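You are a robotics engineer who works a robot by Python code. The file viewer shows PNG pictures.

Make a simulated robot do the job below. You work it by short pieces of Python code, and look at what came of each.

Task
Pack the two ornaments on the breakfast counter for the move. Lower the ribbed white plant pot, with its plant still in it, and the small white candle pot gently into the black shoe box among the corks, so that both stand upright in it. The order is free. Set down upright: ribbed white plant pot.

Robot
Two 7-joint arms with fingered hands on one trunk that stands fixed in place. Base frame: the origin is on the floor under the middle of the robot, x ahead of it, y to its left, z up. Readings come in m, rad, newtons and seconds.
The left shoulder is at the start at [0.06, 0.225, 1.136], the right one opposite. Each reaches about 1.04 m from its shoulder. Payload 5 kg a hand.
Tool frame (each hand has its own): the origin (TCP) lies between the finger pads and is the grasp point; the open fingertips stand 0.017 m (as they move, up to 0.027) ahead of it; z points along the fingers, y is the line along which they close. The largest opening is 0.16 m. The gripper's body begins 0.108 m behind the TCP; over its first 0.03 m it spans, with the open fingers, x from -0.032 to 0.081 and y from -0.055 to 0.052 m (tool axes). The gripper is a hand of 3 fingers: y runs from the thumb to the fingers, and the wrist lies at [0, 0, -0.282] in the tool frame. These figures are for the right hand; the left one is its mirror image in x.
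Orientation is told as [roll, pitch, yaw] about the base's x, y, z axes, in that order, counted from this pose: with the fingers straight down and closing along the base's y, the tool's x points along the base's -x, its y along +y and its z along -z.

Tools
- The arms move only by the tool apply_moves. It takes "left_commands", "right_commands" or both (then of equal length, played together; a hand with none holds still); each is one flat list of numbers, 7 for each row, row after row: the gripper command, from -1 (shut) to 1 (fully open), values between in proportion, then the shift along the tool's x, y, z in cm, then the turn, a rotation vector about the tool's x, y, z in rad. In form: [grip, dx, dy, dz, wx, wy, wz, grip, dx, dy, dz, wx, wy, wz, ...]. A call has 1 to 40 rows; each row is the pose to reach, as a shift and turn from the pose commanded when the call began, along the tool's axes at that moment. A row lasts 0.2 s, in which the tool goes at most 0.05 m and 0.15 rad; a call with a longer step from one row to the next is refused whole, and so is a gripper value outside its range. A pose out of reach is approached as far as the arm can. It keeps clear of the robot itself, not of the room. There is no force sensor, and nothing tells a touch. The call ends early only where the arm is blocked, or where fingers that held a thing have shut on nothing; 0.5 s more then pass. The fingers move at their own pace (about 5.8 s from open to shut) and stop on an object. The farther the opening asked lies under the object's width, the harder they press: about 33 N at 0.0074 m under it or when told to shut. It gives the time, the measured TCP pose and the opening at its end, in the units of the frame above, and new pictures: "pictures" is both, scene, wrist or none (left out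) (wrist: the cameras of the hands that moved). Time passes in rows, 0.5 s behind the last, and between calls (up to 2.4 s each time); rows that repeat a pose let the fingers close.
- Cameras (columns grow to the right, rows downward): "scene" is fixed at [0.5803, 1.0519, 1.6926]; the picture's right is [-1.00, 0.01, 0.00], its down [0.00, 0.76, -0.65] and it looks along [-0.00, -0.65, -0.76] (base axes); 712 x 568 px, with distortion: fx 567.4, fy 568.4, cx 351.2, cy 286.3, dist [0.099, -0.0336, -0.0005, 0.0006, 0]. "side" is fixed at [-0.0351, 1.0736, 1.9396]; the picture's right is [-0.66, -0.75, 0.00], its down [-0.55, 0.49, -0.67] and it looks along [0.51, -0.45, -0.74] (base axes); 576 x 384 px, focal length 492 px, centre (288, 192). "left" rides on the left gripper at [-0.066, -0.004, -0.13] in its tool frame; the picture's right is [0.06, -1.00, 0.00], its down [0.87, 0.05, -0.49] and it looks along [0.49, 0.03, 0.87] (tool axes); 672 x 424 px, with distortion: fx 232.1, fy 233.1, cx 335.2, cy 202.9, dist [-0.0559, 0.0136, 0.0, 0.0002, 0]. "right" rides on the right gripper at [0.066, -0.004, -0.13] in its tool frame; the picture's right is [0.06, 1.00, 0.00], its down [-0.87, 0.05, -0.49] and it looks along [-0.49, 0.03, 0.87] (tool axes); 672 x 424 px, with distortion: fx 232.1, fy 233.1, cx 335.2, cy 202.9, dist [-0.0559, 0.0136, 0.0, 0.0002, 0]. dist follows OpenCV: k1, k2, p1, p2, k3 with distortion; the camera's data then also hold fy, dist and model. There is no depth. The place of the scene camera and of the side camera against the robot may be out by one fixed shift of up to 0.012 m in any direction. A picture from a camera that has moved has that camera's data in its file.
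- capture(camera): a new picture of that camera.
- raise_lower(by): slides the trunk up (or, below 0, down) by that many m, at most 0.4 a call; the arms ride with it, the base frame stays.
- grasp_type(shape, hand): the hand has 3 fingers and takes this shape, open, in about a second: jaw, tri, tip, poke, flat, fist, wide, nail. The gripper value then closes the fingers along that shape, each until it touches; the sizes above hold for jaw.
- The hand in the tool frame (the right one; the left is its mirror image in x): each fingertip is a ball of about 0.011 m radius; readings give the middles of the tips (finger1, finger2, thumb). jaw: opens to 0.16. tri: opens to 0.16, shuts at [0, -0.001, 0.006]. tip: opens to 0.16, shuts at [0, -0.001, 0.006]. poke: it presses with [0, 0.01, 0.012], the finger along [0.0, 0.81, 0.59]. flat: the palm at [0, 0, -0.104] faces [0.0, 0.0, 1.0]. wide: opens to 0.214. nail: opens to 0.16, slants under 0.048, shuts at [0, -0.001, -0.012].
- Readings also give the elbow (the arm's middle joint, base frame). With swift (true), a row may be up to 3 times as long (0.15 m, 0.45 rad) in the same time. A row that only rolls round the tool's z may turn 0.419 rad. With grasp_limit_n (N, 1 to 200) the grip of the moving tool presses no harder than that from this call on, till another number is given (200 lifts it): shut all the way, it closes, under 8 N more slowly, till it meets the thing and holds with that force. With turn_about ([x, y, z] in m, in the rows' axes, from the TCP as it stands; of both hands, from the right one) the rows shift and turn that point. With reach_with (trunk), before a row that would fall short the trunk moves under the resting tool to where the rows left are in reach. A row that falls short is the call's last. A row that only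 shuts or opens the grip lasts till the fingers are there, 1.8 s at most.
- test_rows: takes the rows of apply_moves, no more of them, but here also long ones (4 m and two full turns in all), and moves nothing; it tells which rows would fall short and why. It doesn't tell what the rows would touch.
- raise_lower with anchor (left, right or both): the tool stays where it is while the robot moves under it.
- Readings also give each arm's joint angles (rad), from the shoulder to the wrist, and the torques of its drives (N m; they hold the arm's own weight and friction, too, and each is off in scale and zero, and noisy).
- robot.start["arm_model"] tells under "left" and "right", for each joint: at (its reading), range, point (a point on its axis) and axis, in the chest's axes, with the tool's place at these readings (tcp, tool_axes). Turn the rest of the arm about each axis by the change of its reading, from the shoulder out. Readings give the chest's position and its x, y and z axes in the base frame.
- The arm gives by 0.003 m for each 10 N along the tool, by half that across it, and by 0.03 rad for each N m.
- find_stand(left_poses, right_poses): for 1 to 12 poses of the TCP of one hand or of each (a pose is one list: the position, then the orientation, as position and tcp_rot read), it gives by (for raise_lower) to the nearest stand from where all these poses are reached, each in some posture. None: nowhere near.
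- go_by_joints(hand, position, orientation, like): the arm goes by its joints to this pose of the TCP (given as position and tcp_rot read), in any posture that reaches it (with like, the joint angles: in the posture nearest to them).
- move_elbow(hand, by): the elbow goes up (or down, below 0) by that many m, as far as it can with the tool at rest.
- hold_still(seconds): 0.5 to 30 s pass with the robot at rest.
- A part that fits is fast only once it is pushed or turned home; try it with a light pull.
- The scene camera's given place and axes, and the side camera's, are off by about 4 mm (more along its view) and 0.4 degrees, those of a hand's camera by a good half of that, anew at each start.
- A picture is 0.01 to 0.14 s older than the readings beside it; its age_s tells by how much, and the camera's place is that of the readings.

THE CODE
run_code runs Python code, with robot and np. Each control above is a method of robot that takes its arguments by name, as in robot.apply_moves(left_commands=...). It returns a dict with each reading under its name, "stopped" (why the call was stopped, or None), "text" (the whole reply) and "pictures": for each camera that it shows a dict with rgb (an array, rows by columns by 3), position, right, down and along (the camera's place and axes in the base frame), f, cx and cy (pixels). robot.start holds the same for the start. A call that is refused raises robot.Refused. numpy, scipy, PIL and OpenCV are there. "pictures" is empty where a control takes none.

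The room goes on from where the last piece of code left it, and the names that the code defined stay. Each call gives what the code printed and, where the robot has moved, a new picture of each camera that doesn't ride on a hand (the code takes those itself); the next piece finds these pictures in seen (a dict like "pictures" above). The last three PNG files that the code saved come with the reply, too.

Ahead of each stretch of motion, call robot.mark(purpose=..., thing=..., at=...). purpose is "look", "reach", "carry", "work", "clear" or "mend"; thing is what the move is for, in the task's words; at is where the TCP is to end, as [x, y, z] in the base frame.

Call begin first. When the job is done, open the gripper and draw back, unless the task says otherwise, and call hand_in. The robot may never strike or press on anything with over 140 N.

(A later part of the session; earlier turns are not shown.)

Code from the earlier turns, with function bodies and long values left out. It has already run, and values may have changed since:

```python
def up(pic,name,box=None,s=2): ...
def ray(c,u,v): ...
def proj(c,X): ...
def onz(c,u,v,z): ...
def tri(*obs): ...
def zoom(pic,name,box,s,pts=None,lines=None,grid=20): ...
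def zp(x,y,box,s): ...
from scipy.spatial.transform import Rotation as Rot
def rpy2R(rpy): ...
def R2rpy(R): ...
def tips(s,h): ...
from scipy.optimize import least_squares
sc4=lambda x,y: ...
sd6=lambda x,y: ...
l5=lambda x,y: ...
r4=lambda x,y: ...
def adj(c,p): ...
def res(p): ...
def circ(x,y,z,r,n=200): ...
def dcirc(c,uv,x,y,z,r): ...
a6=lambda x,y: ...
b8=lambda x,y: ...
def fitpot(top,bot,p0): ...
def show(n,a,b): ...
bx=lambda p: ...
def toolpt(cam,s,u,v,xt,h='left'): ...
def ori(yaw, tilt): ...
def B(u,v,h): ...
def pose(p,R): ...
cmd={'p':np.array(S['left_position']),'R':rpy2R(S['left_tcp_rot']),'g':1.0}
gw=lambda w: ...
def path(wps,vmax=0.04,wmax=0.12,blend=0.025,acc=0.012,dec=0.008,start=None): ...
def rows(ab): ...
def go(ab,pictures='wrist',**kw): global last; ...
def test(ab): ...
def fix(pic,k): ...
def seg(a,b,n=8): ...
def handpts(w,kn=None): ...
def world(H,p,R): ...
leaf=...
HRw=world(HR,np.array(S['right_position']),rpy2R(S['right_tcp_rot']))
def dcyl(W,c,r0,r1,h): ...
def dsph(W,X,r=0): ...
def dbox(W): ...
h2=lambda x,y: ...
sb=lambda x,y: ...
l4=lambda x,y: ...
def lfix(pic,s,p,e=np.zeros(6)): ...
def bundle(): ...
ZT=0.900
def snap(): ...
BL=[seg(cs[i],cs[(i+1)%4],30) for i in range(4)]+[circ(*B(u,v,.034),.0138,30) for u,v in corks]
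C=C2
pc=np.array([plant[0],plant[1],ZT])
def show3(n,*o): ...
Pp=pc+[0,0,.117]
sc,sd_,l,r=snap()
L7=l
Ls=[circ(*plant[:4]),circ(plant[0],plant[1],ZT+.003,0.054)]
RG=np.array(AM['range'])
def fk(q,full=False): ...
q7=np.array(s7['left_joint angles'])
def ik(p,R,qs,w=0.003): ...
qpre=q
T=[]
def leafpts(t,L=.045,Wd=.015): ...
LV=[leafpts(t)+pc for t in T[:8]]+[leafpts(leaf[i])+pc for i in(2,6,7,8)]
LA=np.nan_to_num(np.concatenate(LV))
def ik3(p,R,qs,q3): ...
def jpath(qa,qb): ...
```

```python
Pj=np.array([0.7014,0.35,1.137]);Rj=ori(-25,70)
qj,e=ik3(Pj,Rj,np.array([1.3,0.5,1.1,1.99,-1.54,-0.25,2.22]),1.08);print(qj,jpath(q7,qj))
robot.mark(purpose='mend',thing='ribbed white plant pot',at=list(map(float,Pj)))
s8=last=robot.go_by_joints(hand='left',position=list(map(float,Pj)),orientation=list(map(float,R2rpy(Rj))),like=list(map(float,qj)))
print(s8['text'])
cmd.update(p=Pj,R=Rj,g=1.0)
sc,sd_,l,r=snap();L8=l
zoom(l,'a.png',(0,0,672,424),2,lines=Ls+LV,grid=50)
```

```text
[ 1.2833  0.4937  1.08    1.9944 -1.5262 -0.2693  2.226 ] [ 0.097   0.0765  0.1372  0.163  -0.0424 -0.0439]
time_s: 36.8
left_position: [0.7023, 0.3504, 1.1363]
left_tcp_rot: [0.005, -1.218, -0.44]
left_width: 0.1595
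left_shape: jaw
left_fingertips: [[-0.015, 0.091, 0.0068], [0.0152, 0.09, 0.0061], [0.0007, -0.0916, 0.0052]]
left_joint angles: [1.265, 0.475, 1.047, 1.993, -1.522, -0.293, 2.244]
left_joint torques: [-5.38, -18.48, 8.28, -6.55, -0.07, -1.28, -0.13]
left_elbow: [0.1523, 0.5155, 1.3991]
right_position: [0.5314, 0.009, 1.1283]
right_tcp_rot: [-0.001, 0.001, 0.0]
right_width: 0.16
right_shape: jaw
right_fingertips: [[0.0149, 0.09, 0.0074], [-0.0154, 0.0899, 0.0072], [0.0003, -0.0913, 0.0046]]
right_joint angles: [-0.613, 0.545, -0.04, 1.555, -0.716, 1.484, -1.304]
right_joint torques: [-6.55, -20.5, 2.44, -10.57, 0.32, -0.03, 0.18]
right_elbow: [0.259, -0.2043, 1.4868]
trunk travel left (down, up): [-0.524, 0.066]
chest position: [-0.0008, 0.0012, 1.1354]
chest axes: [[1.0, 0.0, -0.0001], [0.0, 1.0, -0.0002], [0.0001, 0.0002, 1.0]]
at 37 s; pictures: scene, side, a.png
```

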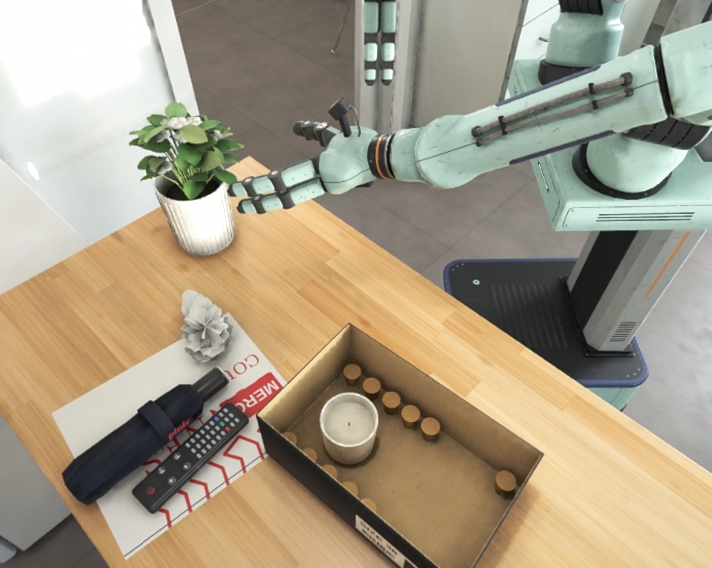

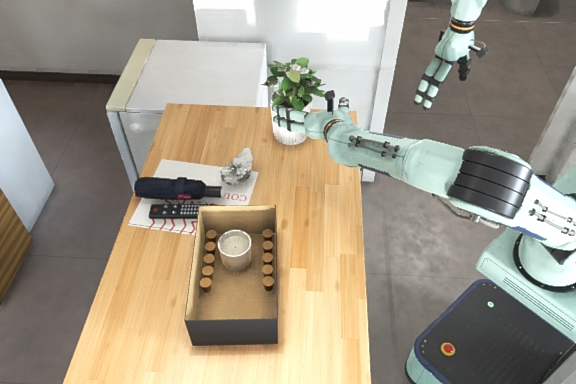

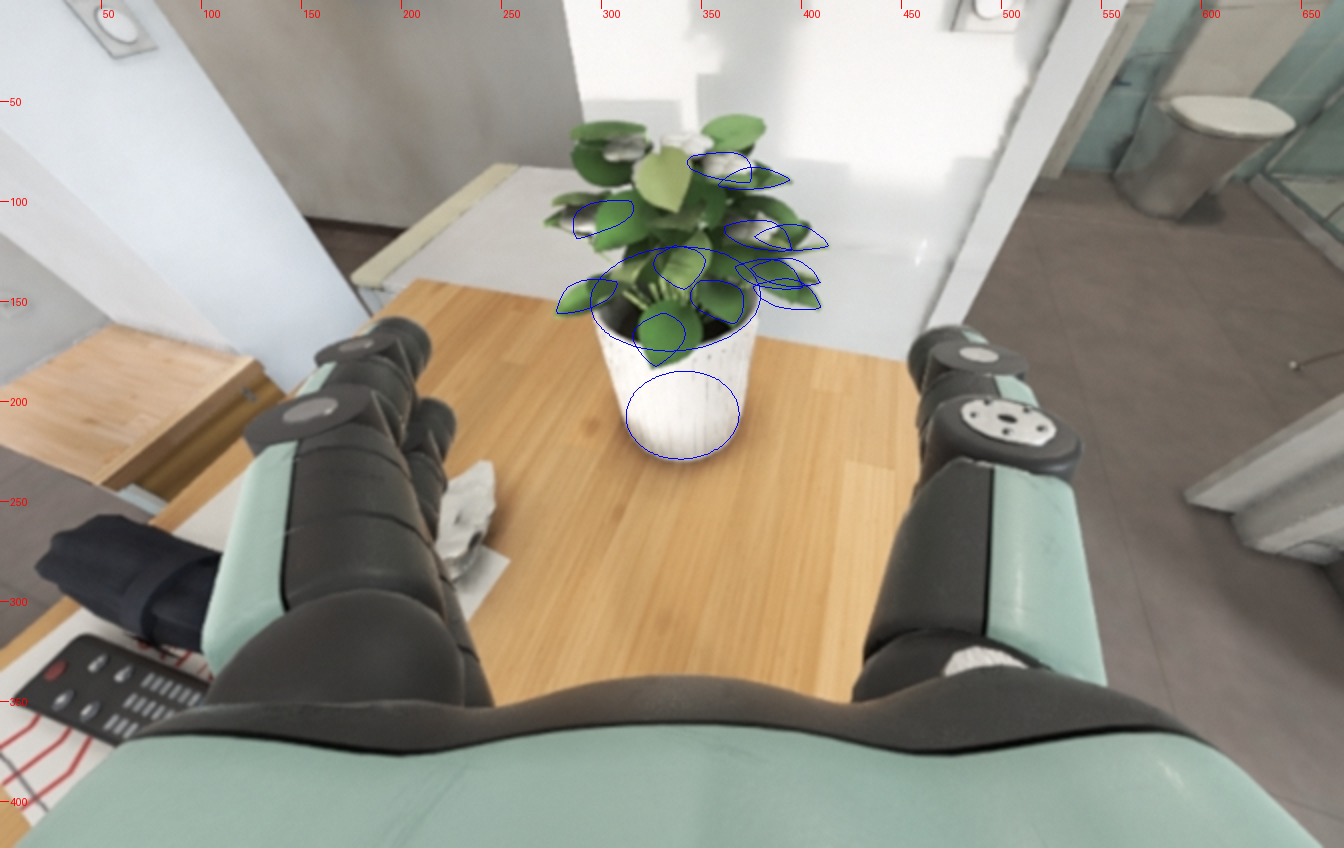

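```python
def go(ab,pictures='wrist',**kw):
    global last
    last=robot.apply_moves(left_commands=rows(ab),pictures=pictures,**kw)
    cmd.update(p=np.array(ab[-1][0],float),R=ab[-1][1],g=ab[-1][2])
    print(len(ab),'rows; stopped:',last['stopped'],'cmd',cmd['p'],R2rpy(cmd['R']))
    for k in('time_s','left_position','left_tcp_rot','left_width','left_fingertips','left_joint angles','left_joint torques','left_elbow','chest position'):print('  ',k,last.get(k))
    if last['stopped'] or 'out of reach' in last['text']: print(last['text']); raise RuntimeError('stopped')
    return last
TI=69.5;YP=-19
Rp=ori(YP,TI);dh=np.array([np.cos(np.radians(YP)),np.sin(np.radians(YP)),0]);Pp=pc+[0,0,.118]-dh*.001+Rp[:,1]*.001;Rq=ori(48,TI)
ab=path([(Pp-dh*.14+[0,0,.015],Rp,1),(Pp-dh*.08+[0,0,.004],Rp,1)],vmax=.028,blend=.02,acc=.007,dec=.006)
ab2=path([(Pp,Rp,1)],start=ab[-1],vmax=.02)
print('leaves',min(dsph(world(handpts(.16),p,R),LA) for p,R,g in ab),'pot',min(dcyl(world(handpts(.16),p,R),pc,.054,.0625,.14) for p,R,g in ab+ab2))
rest=[(Pp+[-.008,.008,.05],ori(-12,TI),1),(np.array([.79,.36,1.17]),ori(6,TI),1),(B(.205,.094,.28),Rq,1),(B(.205,.094,.12),Rq,1),(B(.205,.094,.125)-Rq[:,2]*0.14,Rq,1)]
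t=robot.test_rows(left_commands=rows(ab+ab2+rest))['text'];print(t)
assert 'every row' in t
robot.mark(purpose='reach',thing='ribbed white plant pot',at=list(map(float,Pp)))
s9=go(ab)
sc,sd_,l,r=snap();L9=l
zoom(l,'a.png',(0,0,672,424),2,lines=Ls+LV[:4],grid=50)
zoom(sc,'b.png',(110,60,430,280),4,lines=Ls,pts=tips(s9,'left'))
```

```text
leaves 0.03393764152601975 pot 0.009173573108097546
every row is in reach
left fingertips at the last pose, as now bent (base frame): [[0.344, 0.745, 1.086], [0.337, 0.736, 1.058], [0.475, 0.618, 1.072]]
11 rows; stopped: None cmd [0.7883 0.3012 1.022 ] [-0.     -1.213  -0.3316]
   time_s 39.3
   left_position [0.7881, 0.3006, 1.022]
   left_tcp_rot [-0.001, -1.215, -0.329]
   left_width 0.1595
   left_fingertips [[-0.015, 0.091, 0.0068], [0.0152, 0.09, 0.0061], [0.0007, -0.0916, 0.0052]]
   left_joint angles [0.745, 0.698, 0.571, 1.894, -0.515, -0.476, 1.381]
   left_joint torques [-7.44, -23.81, 7.85, -5.26, -0.38, -1.47, -0.2]
   left_elbow [0.2821, 0.4874, 1.3445]
   chest position [-0.0007, 0.001, 1.1354]
at 39 s; pictures: scene, side, a.png, b.png
```

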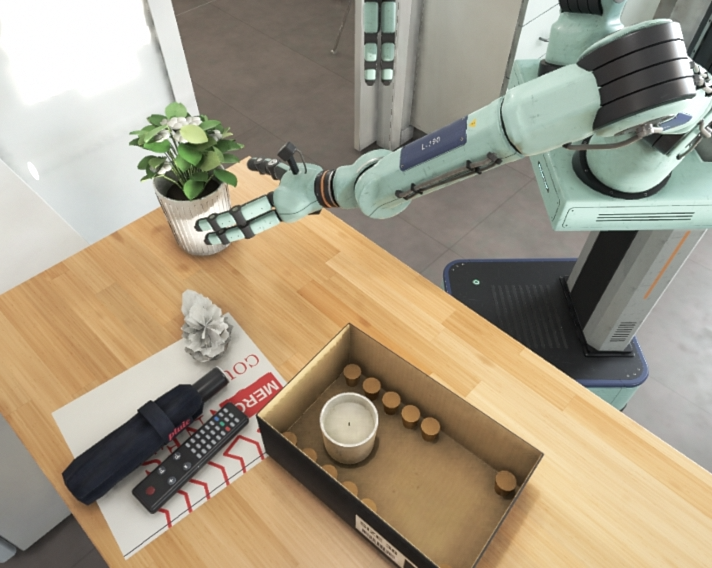

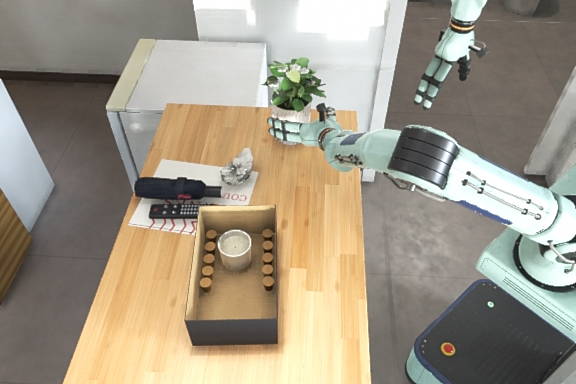

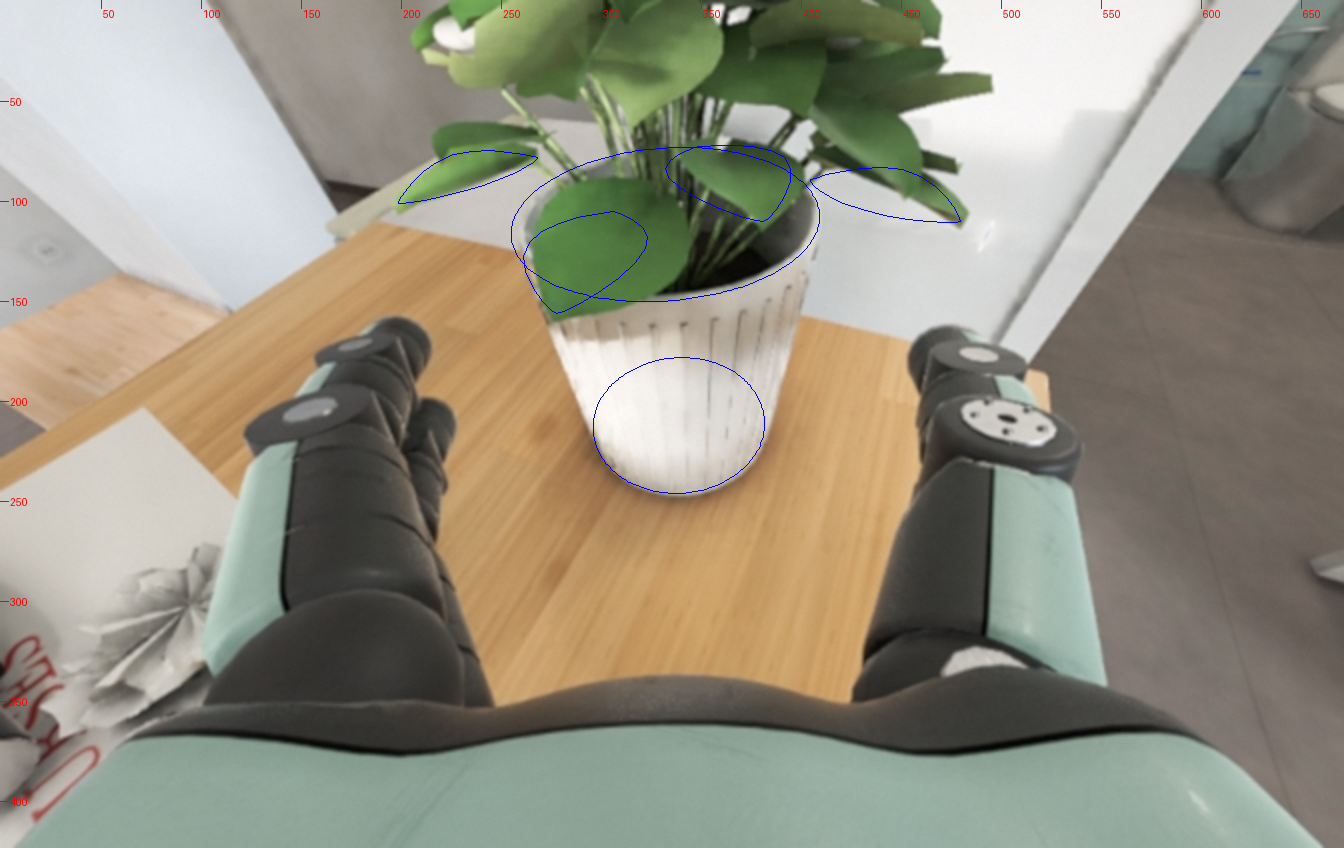

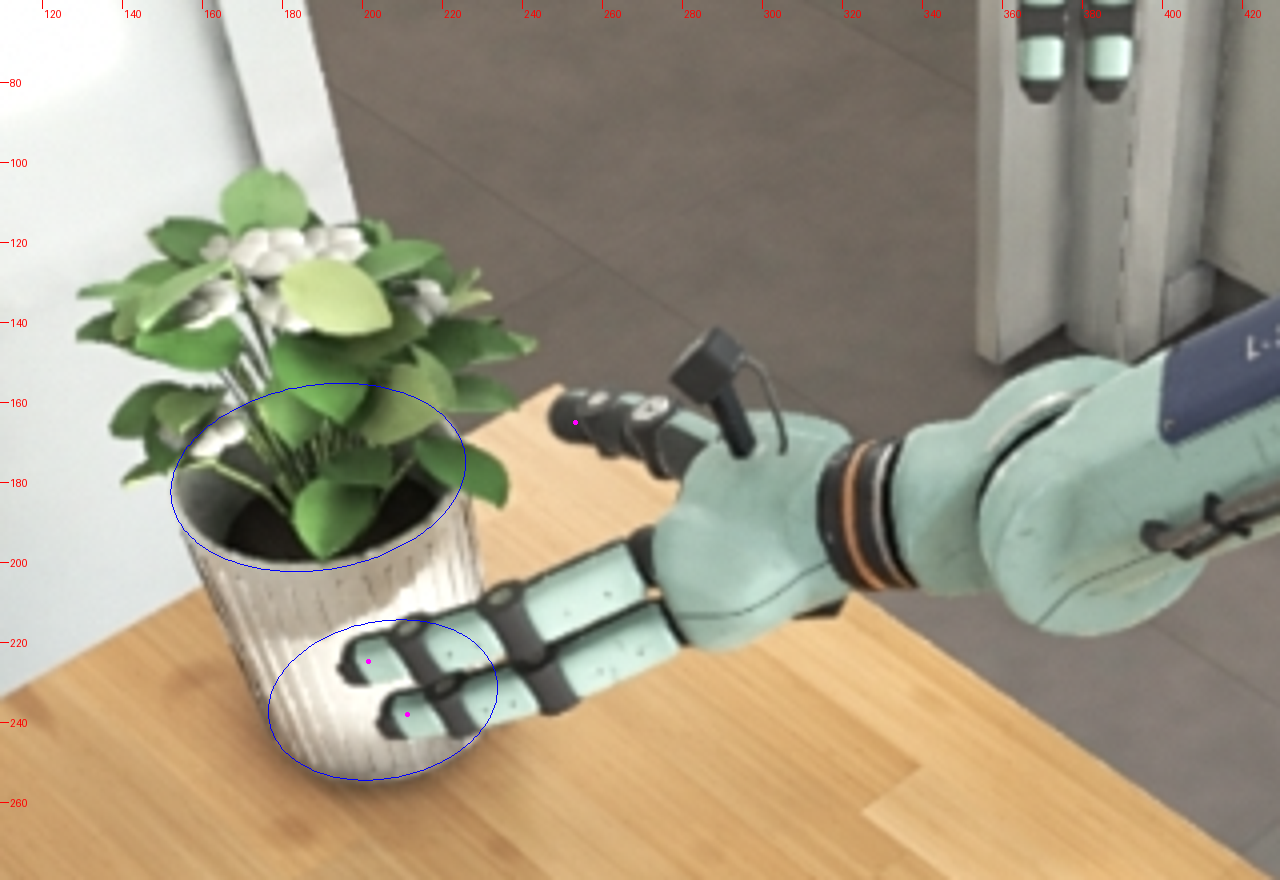

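```python
ab=path([(Pp,Rp,1)],vmax=.016,acc=.006,dec=.002)
s10=go(ab)
sc,sd_,l,r=snap();L10=l;SC10=sc
zoom(l,'a.png',(0,0,672,424),2,lines=Ls,grid=50)
zoom(sc,'b.png',(110,80,330,270),6,lines=Ls,pts=tips(s10,'left'))
zoom(sd_,'c.png',(245,45,385,170),8,lines=Ls,pts=tips(s10,'left'))
print(tips(s10,'left')-pc)
```

```text
10 rows; stopped: None cmd [0.8639 0.2752 1.018 ] [-0.     -1.213  -0.3316]
   time_s 41.6
   left_position [0.8646, 0.2749, 1.0187]
   left_tcp_rot [-0.004, -1.218, -0.327]
   left_width 0.1595
   left_fingertips [[-0.015, 0.091, 0.0068], [0.0152, 0.09, 0.0061], [0.0007, -0.0916, 0.0052]]
   left_joint angles [0.599, 0.831, 0.536, 1.646, -0.496, -0.356, 1.328]
   left_joint torques [-8.65, -25.46, 9.01, -6.09, -0.45, -1.56, -0.16]
   left_elbow [0.3356, 0.4649, 1.3117]
   chest position [-0.0008, 0.0012, 1.1354]
[[ 0.0406  0.0833  0.1303]
 [ 0.0297  0.0859  0.1022]
 [-0.0253 -0.0872  0.1164]]
at 42 s; pictures: scene, side, a.png, b.png, c.png
```

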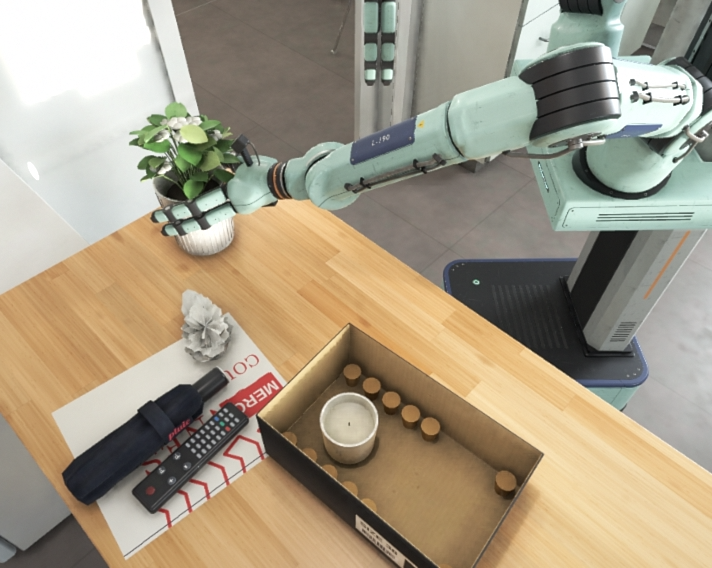

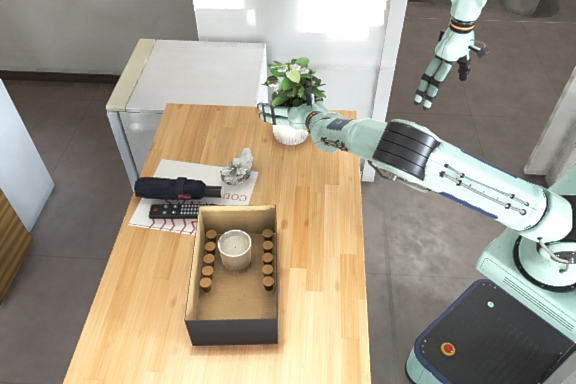

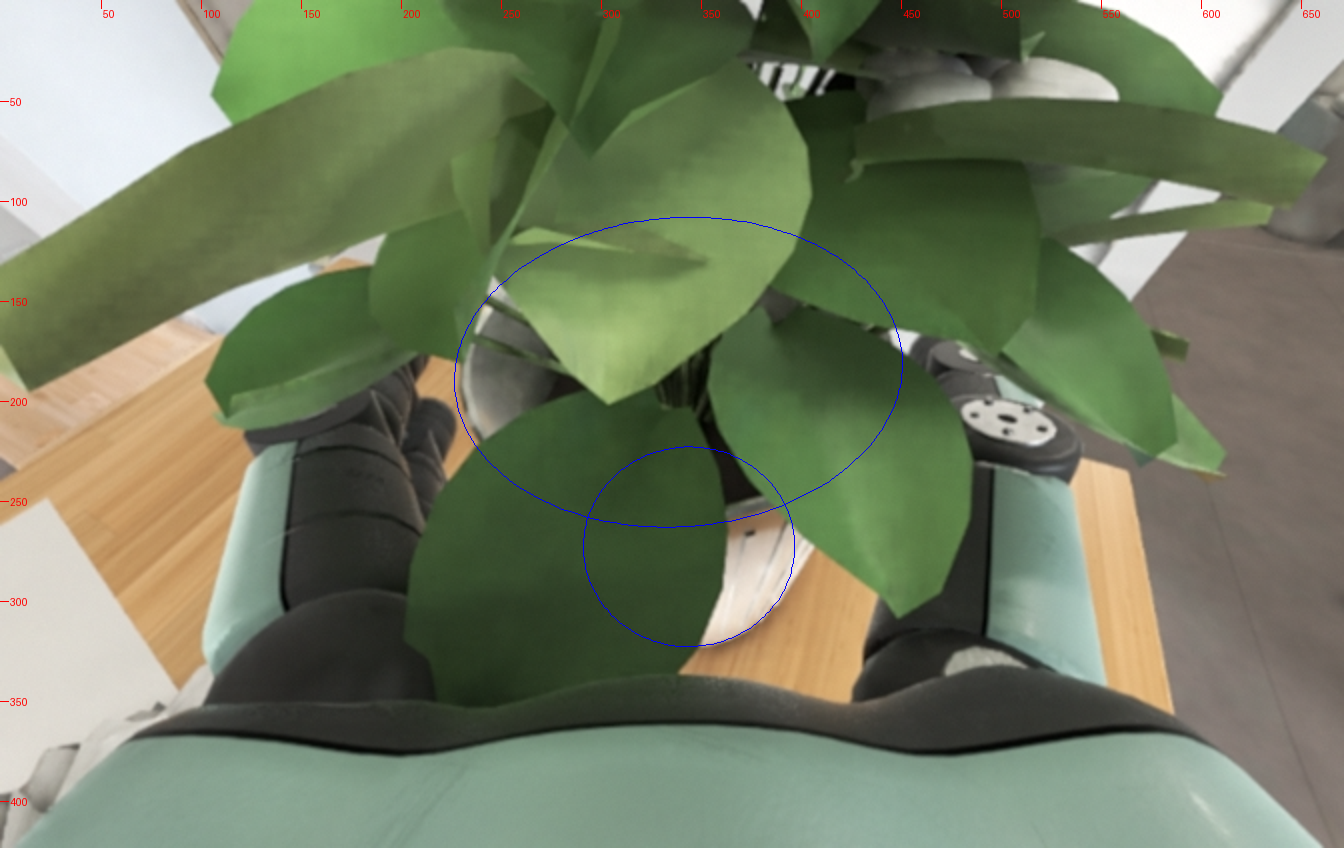

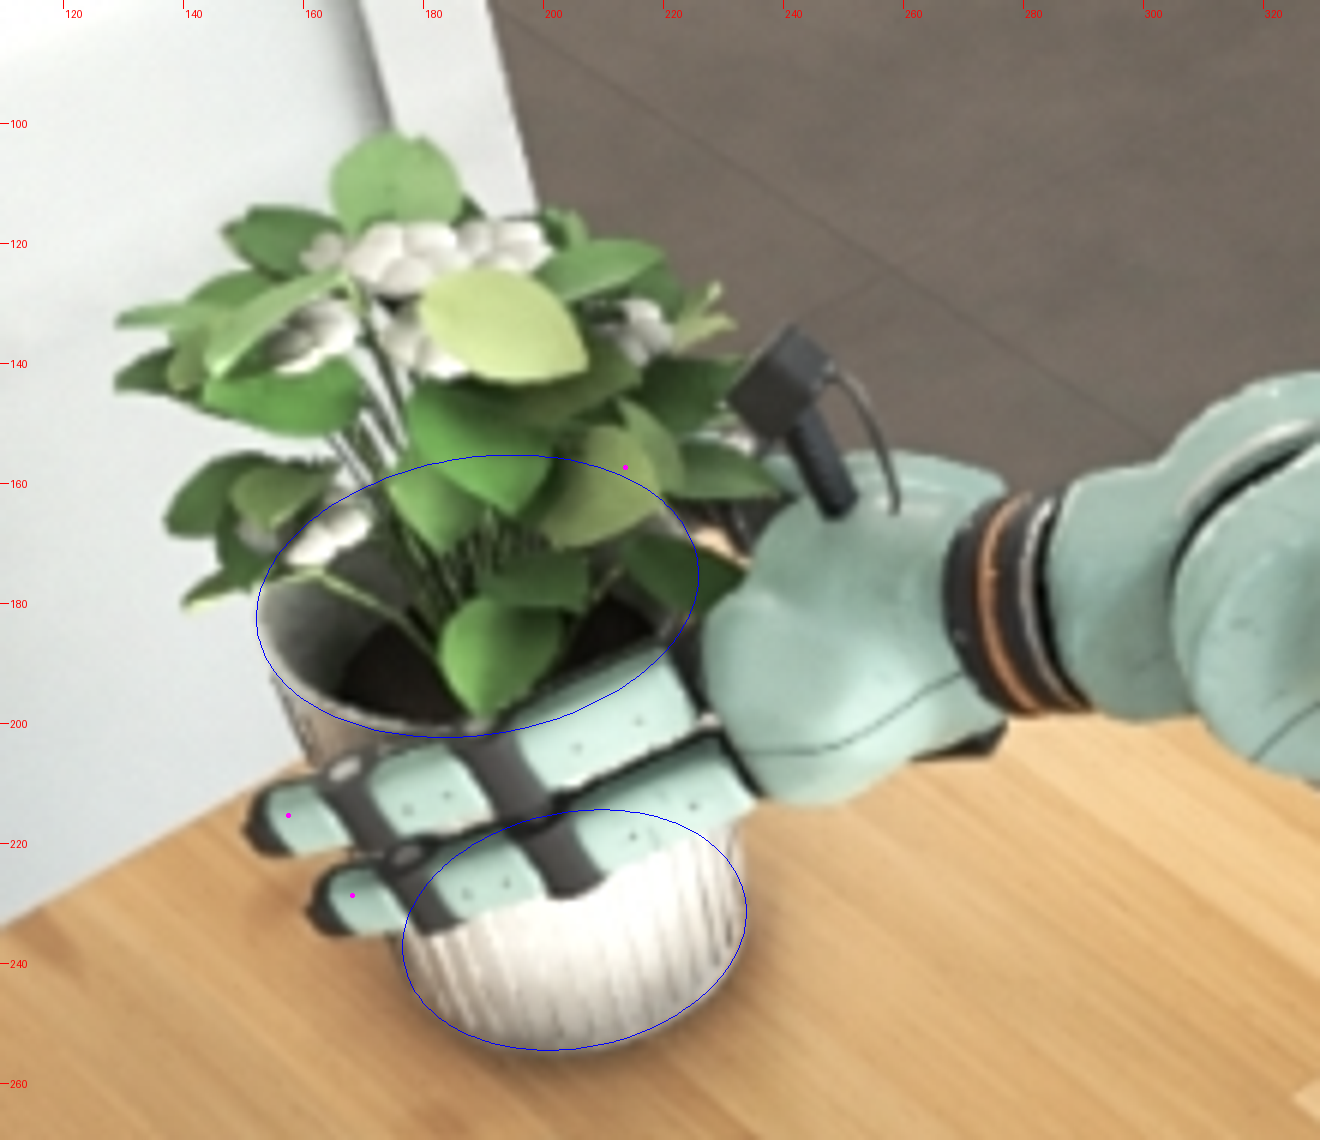

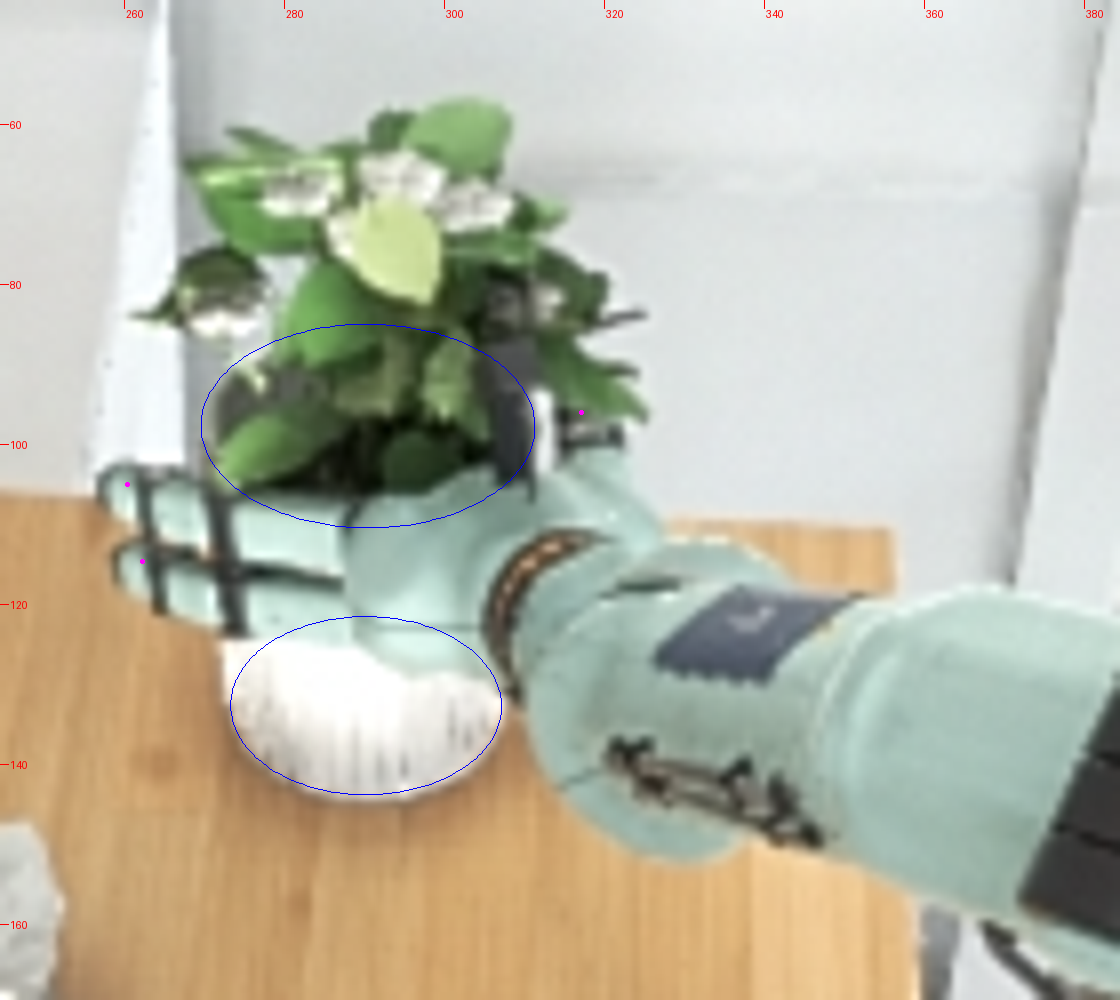

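```python
s11=go([(Pp,Rp,-1.0)],grasp_limit_n=33)
sc,sd_,l,r=snap();L11=l;SC11=sc;SD11=sd_
zoom(l,'a.png',(0,0,672,424),2,lines=Ls,grid=50)
zoom(sc,'b.png',(110,80,330,270),6,lines=Ls,pts=tips(s11,'left'))
d=tips(s11,'left')-pc;print(d,np.hypot(d[:,0],d[:,1]))
```

```text
1 rows; stopped: None cmd [0.8639 0.2752 1.018 ] [-0.     -1.213  -0.3316]
   time_s 44.3
   left_position [0.8639, 0.2756, 1.0168]
   left_tcp_rot [0.0, -1.215, -0.331]
   left_width 0.1109
   left_fingertips [[-0.0148, 0.0668, 0.0058], [0.015, 0.0639, 0.0061], [0.0005, -0.0681, 0.0055]]
   left_joint angles [0.593, 0.829, 0.529, 1.648, -0.487, -0.36, 1.326]
   left_joint torques [-8.59, -26.62, 8.25, -6.32, -0.29, -1.66, -0.16]
   left_elbow [0.333, 0.4627, 1.3118]
   chest position [-0.0008, 0.0011, 1.1354]
[[ 0.0311  0.0614  0.1287]
 [ 0.0206  0.062   0.1006]
 [-0.018  -0.0643  0.1144]] [0.0688 0.0653 0.0668]
at 44 s; pictures: scene, side, a.png, b.png
```

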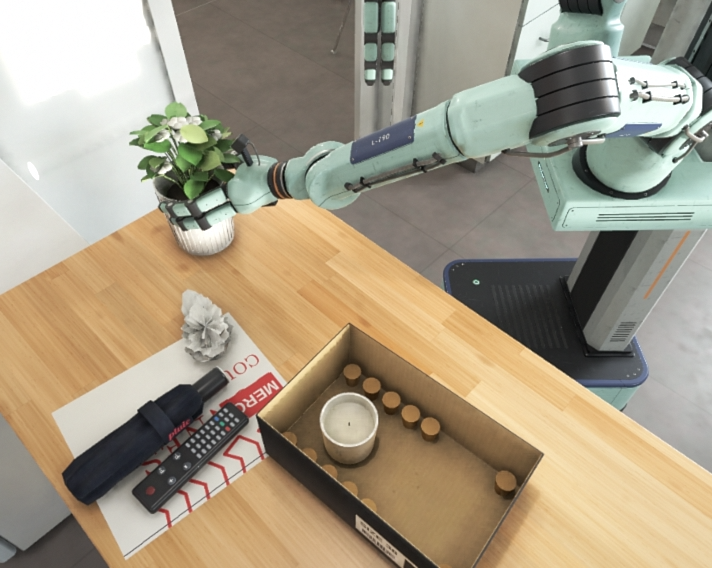

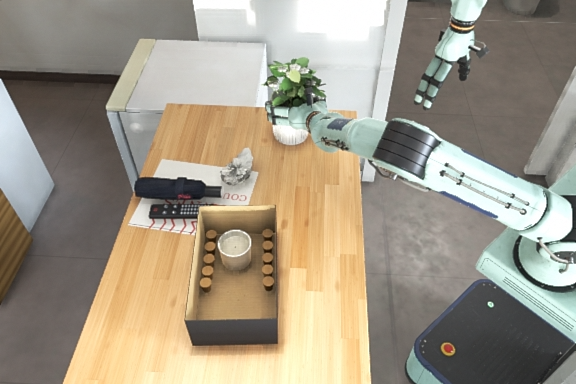

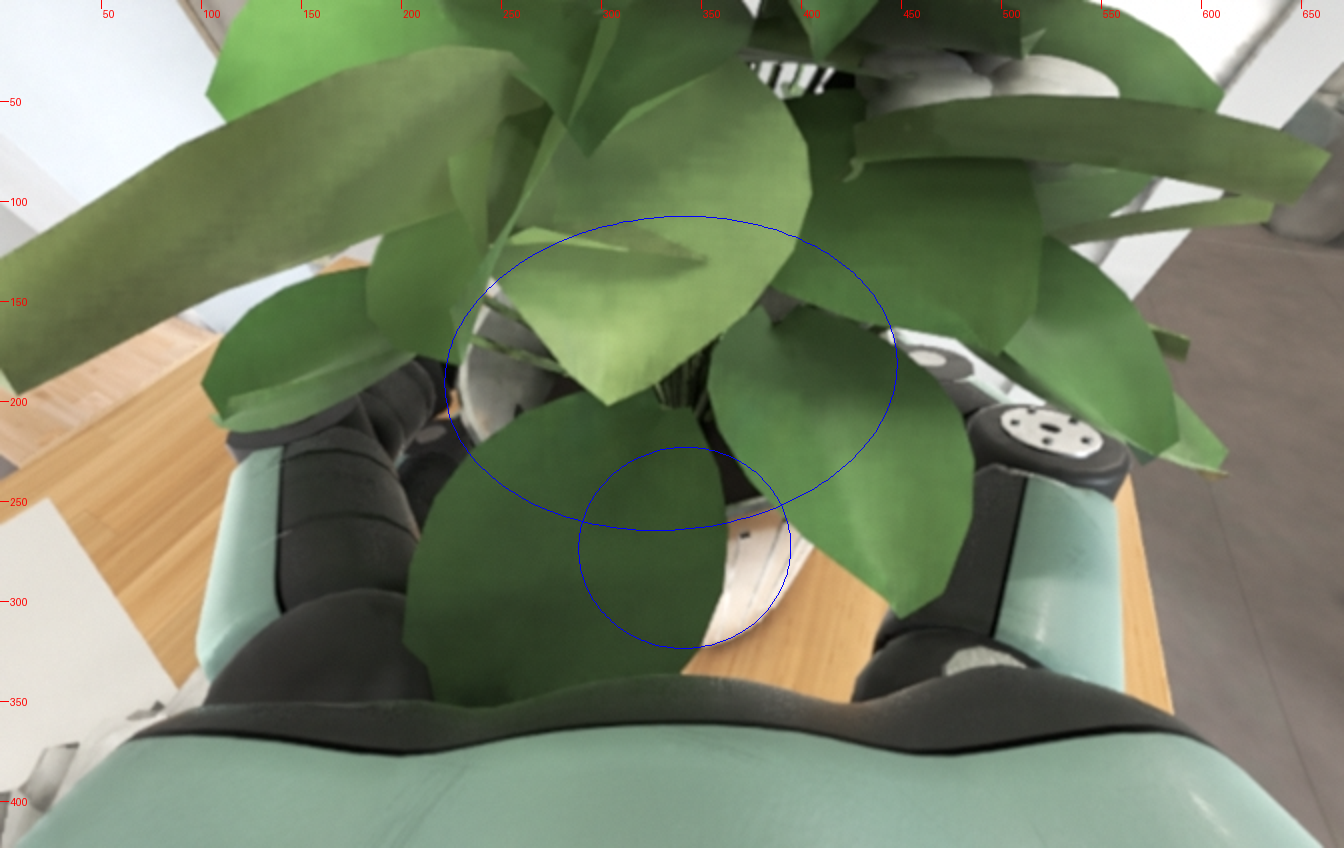

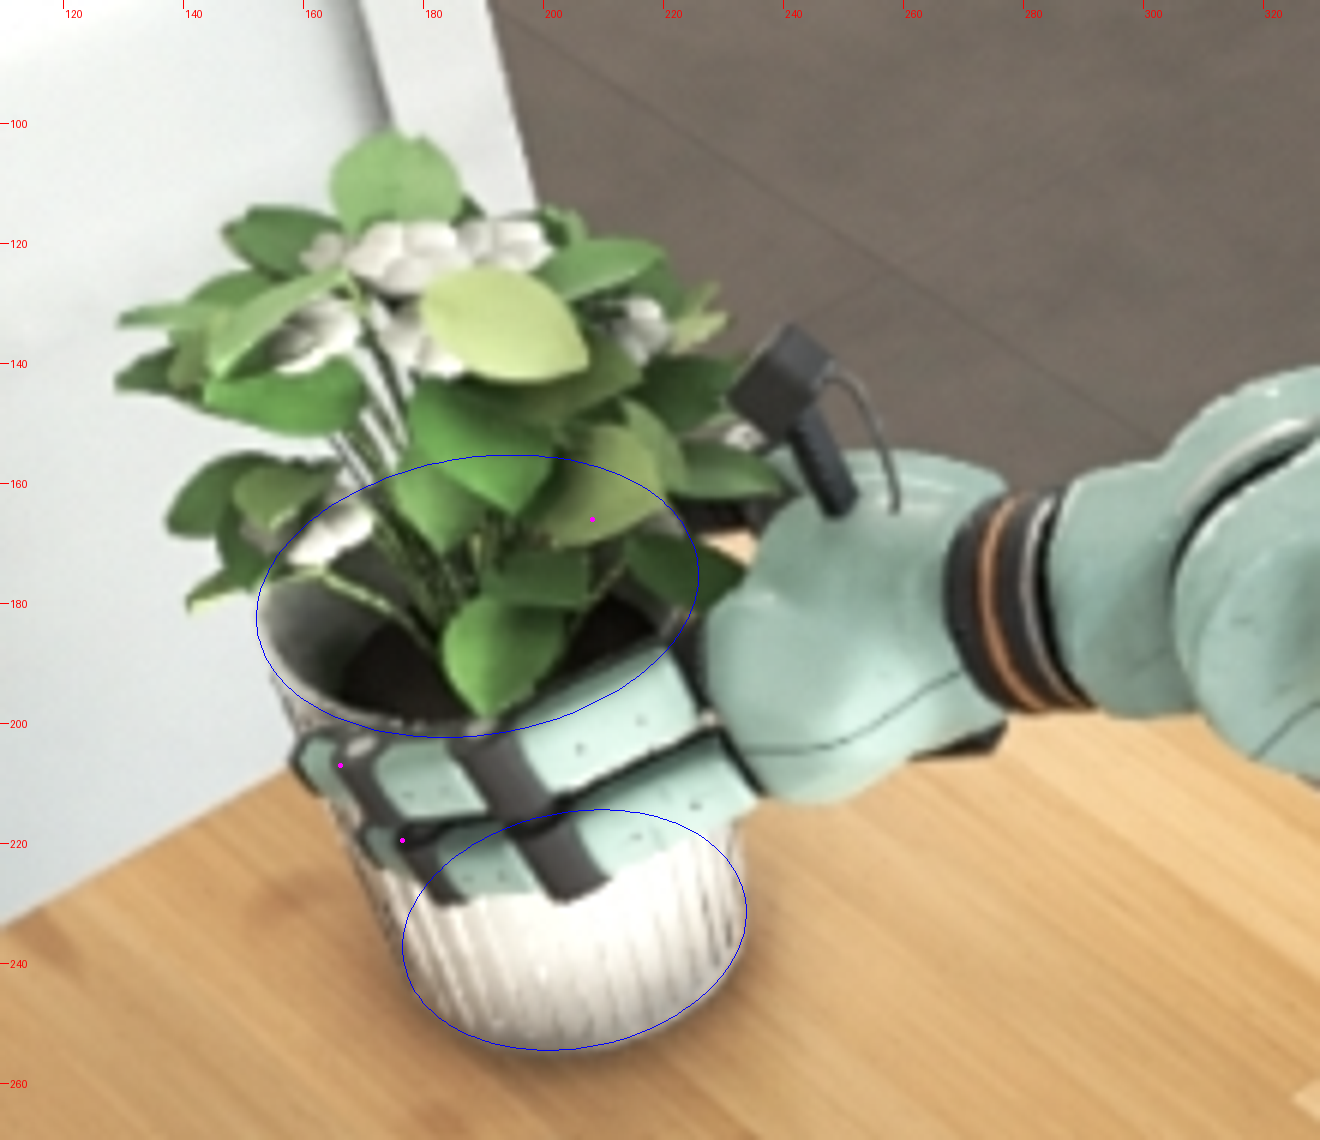

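```python
poff=Rp.T@(pc-Pp)
Rq=ori(46,TI);Pq=B(.206,.095,.0025)-Rq@poff
print(Pq,dbox(world(handpts(.132),Pq,Rq)))
robot.mark(purpose='carry',thing='ribbed white plant pot',at=list(map(float,Pq)))
ab=path([(Pp+[-.006,.004,.035],ori(-14,TI),-1)],vmax=.012,acc=.003,dec=.005)
s12=go(ab)
sc,sd_,l,r=snap();L12=l
def potlines(s):
    R=rpy2R(s['left_tcp_rot']);R11=rpy2R(s11['left_tcp_rot'])
    return [((x-s11['left_position'])@R11)@R.T+s['left_position'] for x in Ls]
zoom(l,'a.png',(0,0,672,424),2,lines=potlines(s12),grid=50)
zoom(sc,'b.png',(110,70,330,270),6,lines=potlines(s12))
```

```text
[0.49   0.7746 1.0205] [0.0091 0.0641 0.1164 0.005 ]
6 rows; stopped: None cmd [0.8579 0.2792 1.053 ] [ 0.     -1.213  -0.2443]
   time_s 45.9
   left_position [0.8587, 0.2777, 1.0533]
   left_tcp_rot [-0.008, -1.21, -0.236]
   left_width 0.1108
   left_fingertips [[-0.0148, 0.0668, 0.0058], [0.015, 0.0639, 0.0061], [0.0005, -0.0681, 0.0055]]
   left_joint angles [0.475, 0.717, 0.403, 1.712, -0.255, -0.417, 1.297]
   left_joint torques [-10.12, -28.92, 9.39, -9.0, -0.59, -2.76, -0.19]
   left_elbow [0.3271, 0.434, 1.3568]
   chest position [-0.0003, 0.0011, 1.1354]
at 46 s; pictures: scene, side, a.png, b.png
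```

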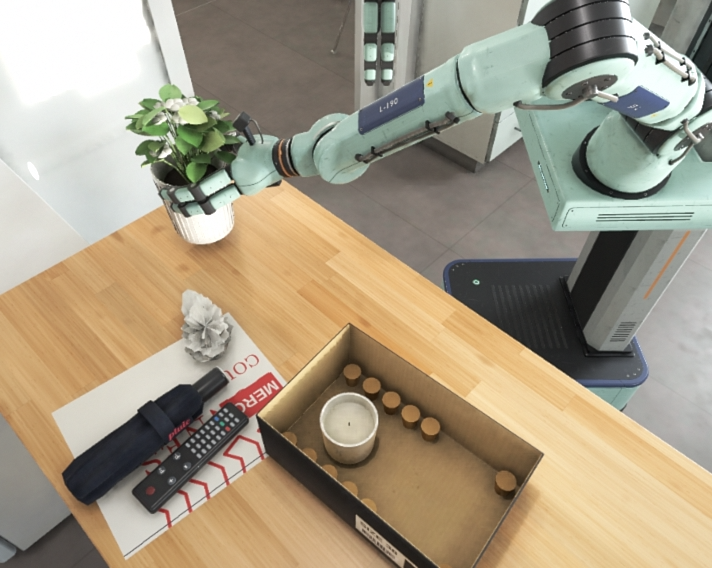

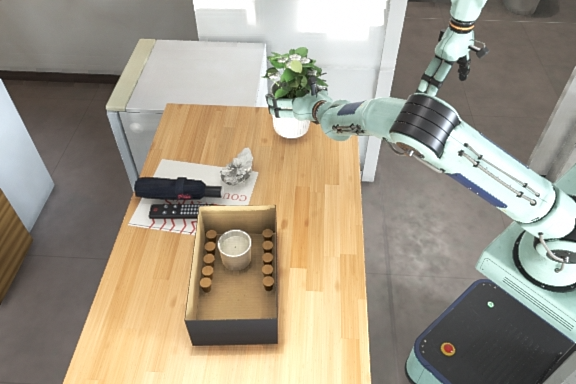

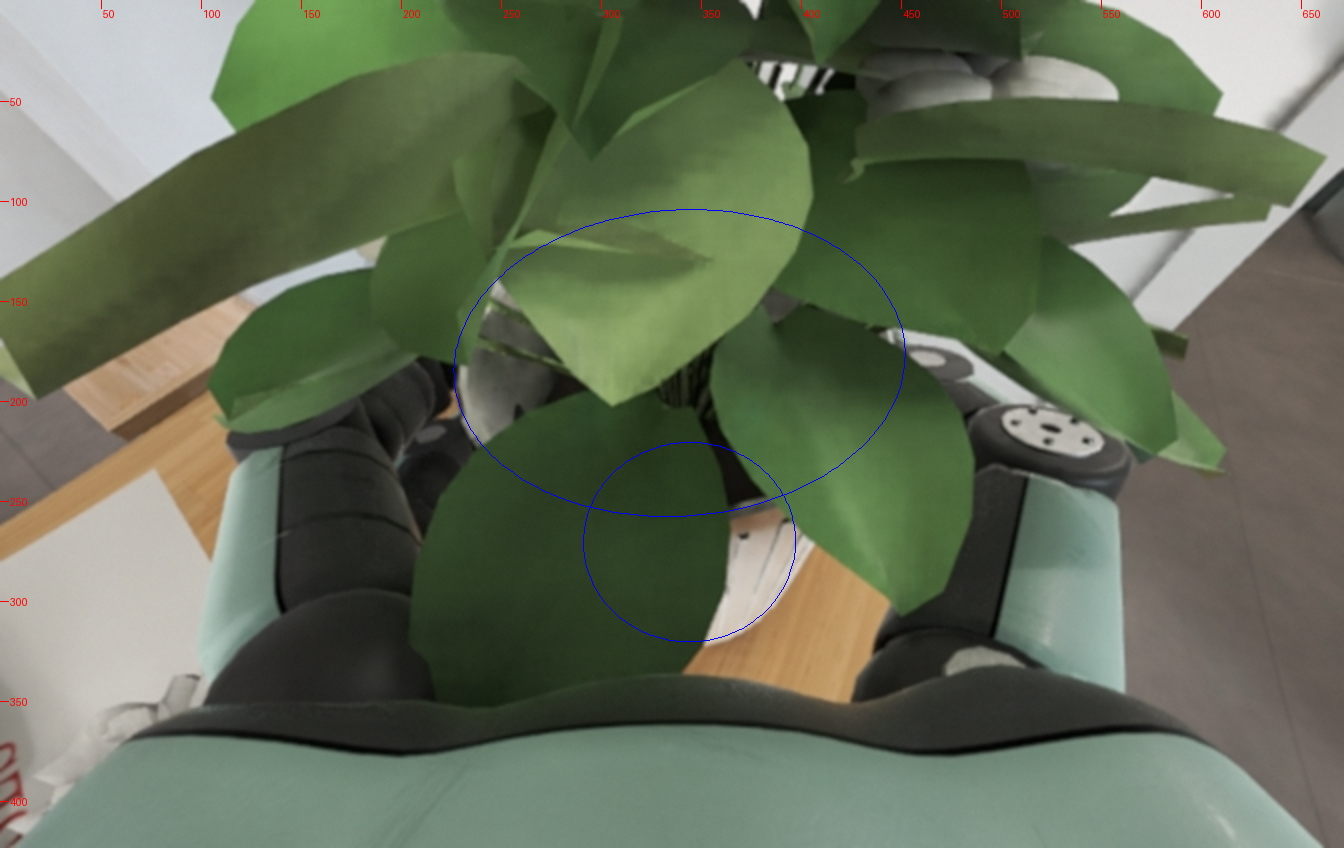

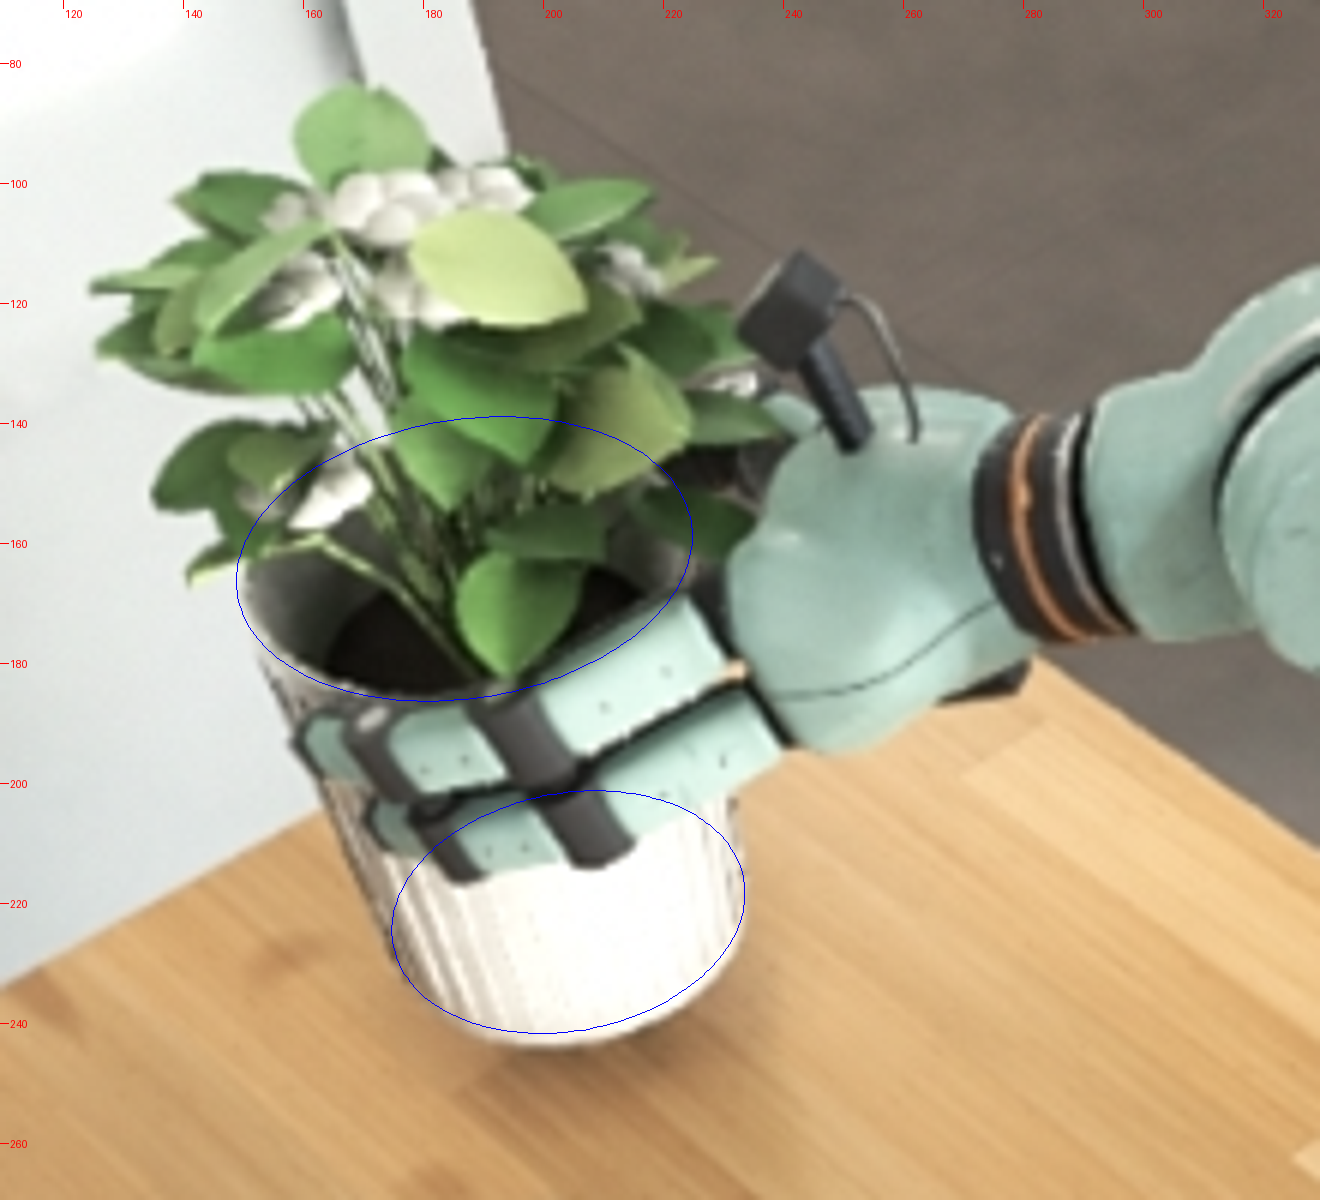

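```python
Rq=ori(47,TI);Pq=B(.204,.0945,.0025)-Rq@poff
print(Pq,dbox(world(handpts(.13),Pq,Rq)))
ppts=np.r_[circ(pc[0],pc[1],ZT,.055,40),circ(pc[0],pc[1],ZT+.07,.059,40)]
pH=np.c_[(ppts-Pp)@Rp,np.zeros(len(ppts))]
ab=path([(np.array([.81,.335,1.165]),ori(3,TI),-1),(np.array([.68,.55,1.18]),ori(25,TI),-1),(Pq+[0,0,.165],Rq,-1),(Pq+[0,0,.125],Rq,-1)],vmax=.036,wmax=.1,blend=.02,acc=.005,dec=.005)
m=[round(dbox(world(np.r_[handpts(.111),pH],p,R)).min(),3) for p,R,g in ab];print(np.array(m))
t=robot.test_rows(left_commands=rows(ab+[(Pq,Rq,-1)]))['text'];print(t)
assert 'every row' in t and min(m)>.025
robot.mark(purpose='carry',thing='ribbed white plant pot',at=list(map(float,Pq)))
s13=go(ab)
sc,sd_,l,r=snap();L13=l
zoom(l,'a.png',(0,0,672,424),2,lines=potlines(s13)+BL,grid=50)
zoom(sc,'b.png',(245,270,600,568),4,lines=potlines(s13)+BL[:4],pts=tips(s13,'left'))
zoom(sd_,'c.png',(150,150,325,360),6,lines=potlines(s13)+BL[:4],pts=tips(s13,'left'))
```

```text
[0.4912 0.7729 1.0205] [0.0084 0.0659 0.1154 0.0079]
[0.214 0.219 0.226 0.237 0.245 0.25  0.257 0.24  0.209 0.176 0.143 0.112
 0.083 0.059 0.047 0.048 0.049 0.05  0.053 0.056 0.059 0.061 0.058 0.049
 0.042 0.038 0.037]
every row is in reach
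left fingertips at the last pose, as now bent (base frame): [[0.45, 0.827, 1.032], [0.445, 0.817, 1.004], [0.544, 0.73, 1.019]]
27 rows; stopped: None cmd [0.4912 0.7729 1.1455] [ 0.     -1.213   0.8203]
   time_s 52.2
   left_position [0.491, 0.7735, 1.1449]
   left_tcp_rot [0.002, -1.206, 0.816]
   left_width 0.1108
   left_fingertips [[-0.0148, 0.0668, 0.0058], [0.015, 0.0639, 0.0061], [0.0005, -0.0681, 0.0055]]
   left_joint angles [0.604, 0.096, -0.279, 2.087, 0.131, -0.592, 1.525]
   left_joint torques [-4.18, -20.83, 3.03, -11.06, -0.57, -2.71, -0.16]
   left_elbow [0.1167, 0.4109, 1.4888]
   chest position [-0.0007, 0.0015, 1.1354]
at 52 s; pictures: scene, side, a.png, b.png, c.png
```

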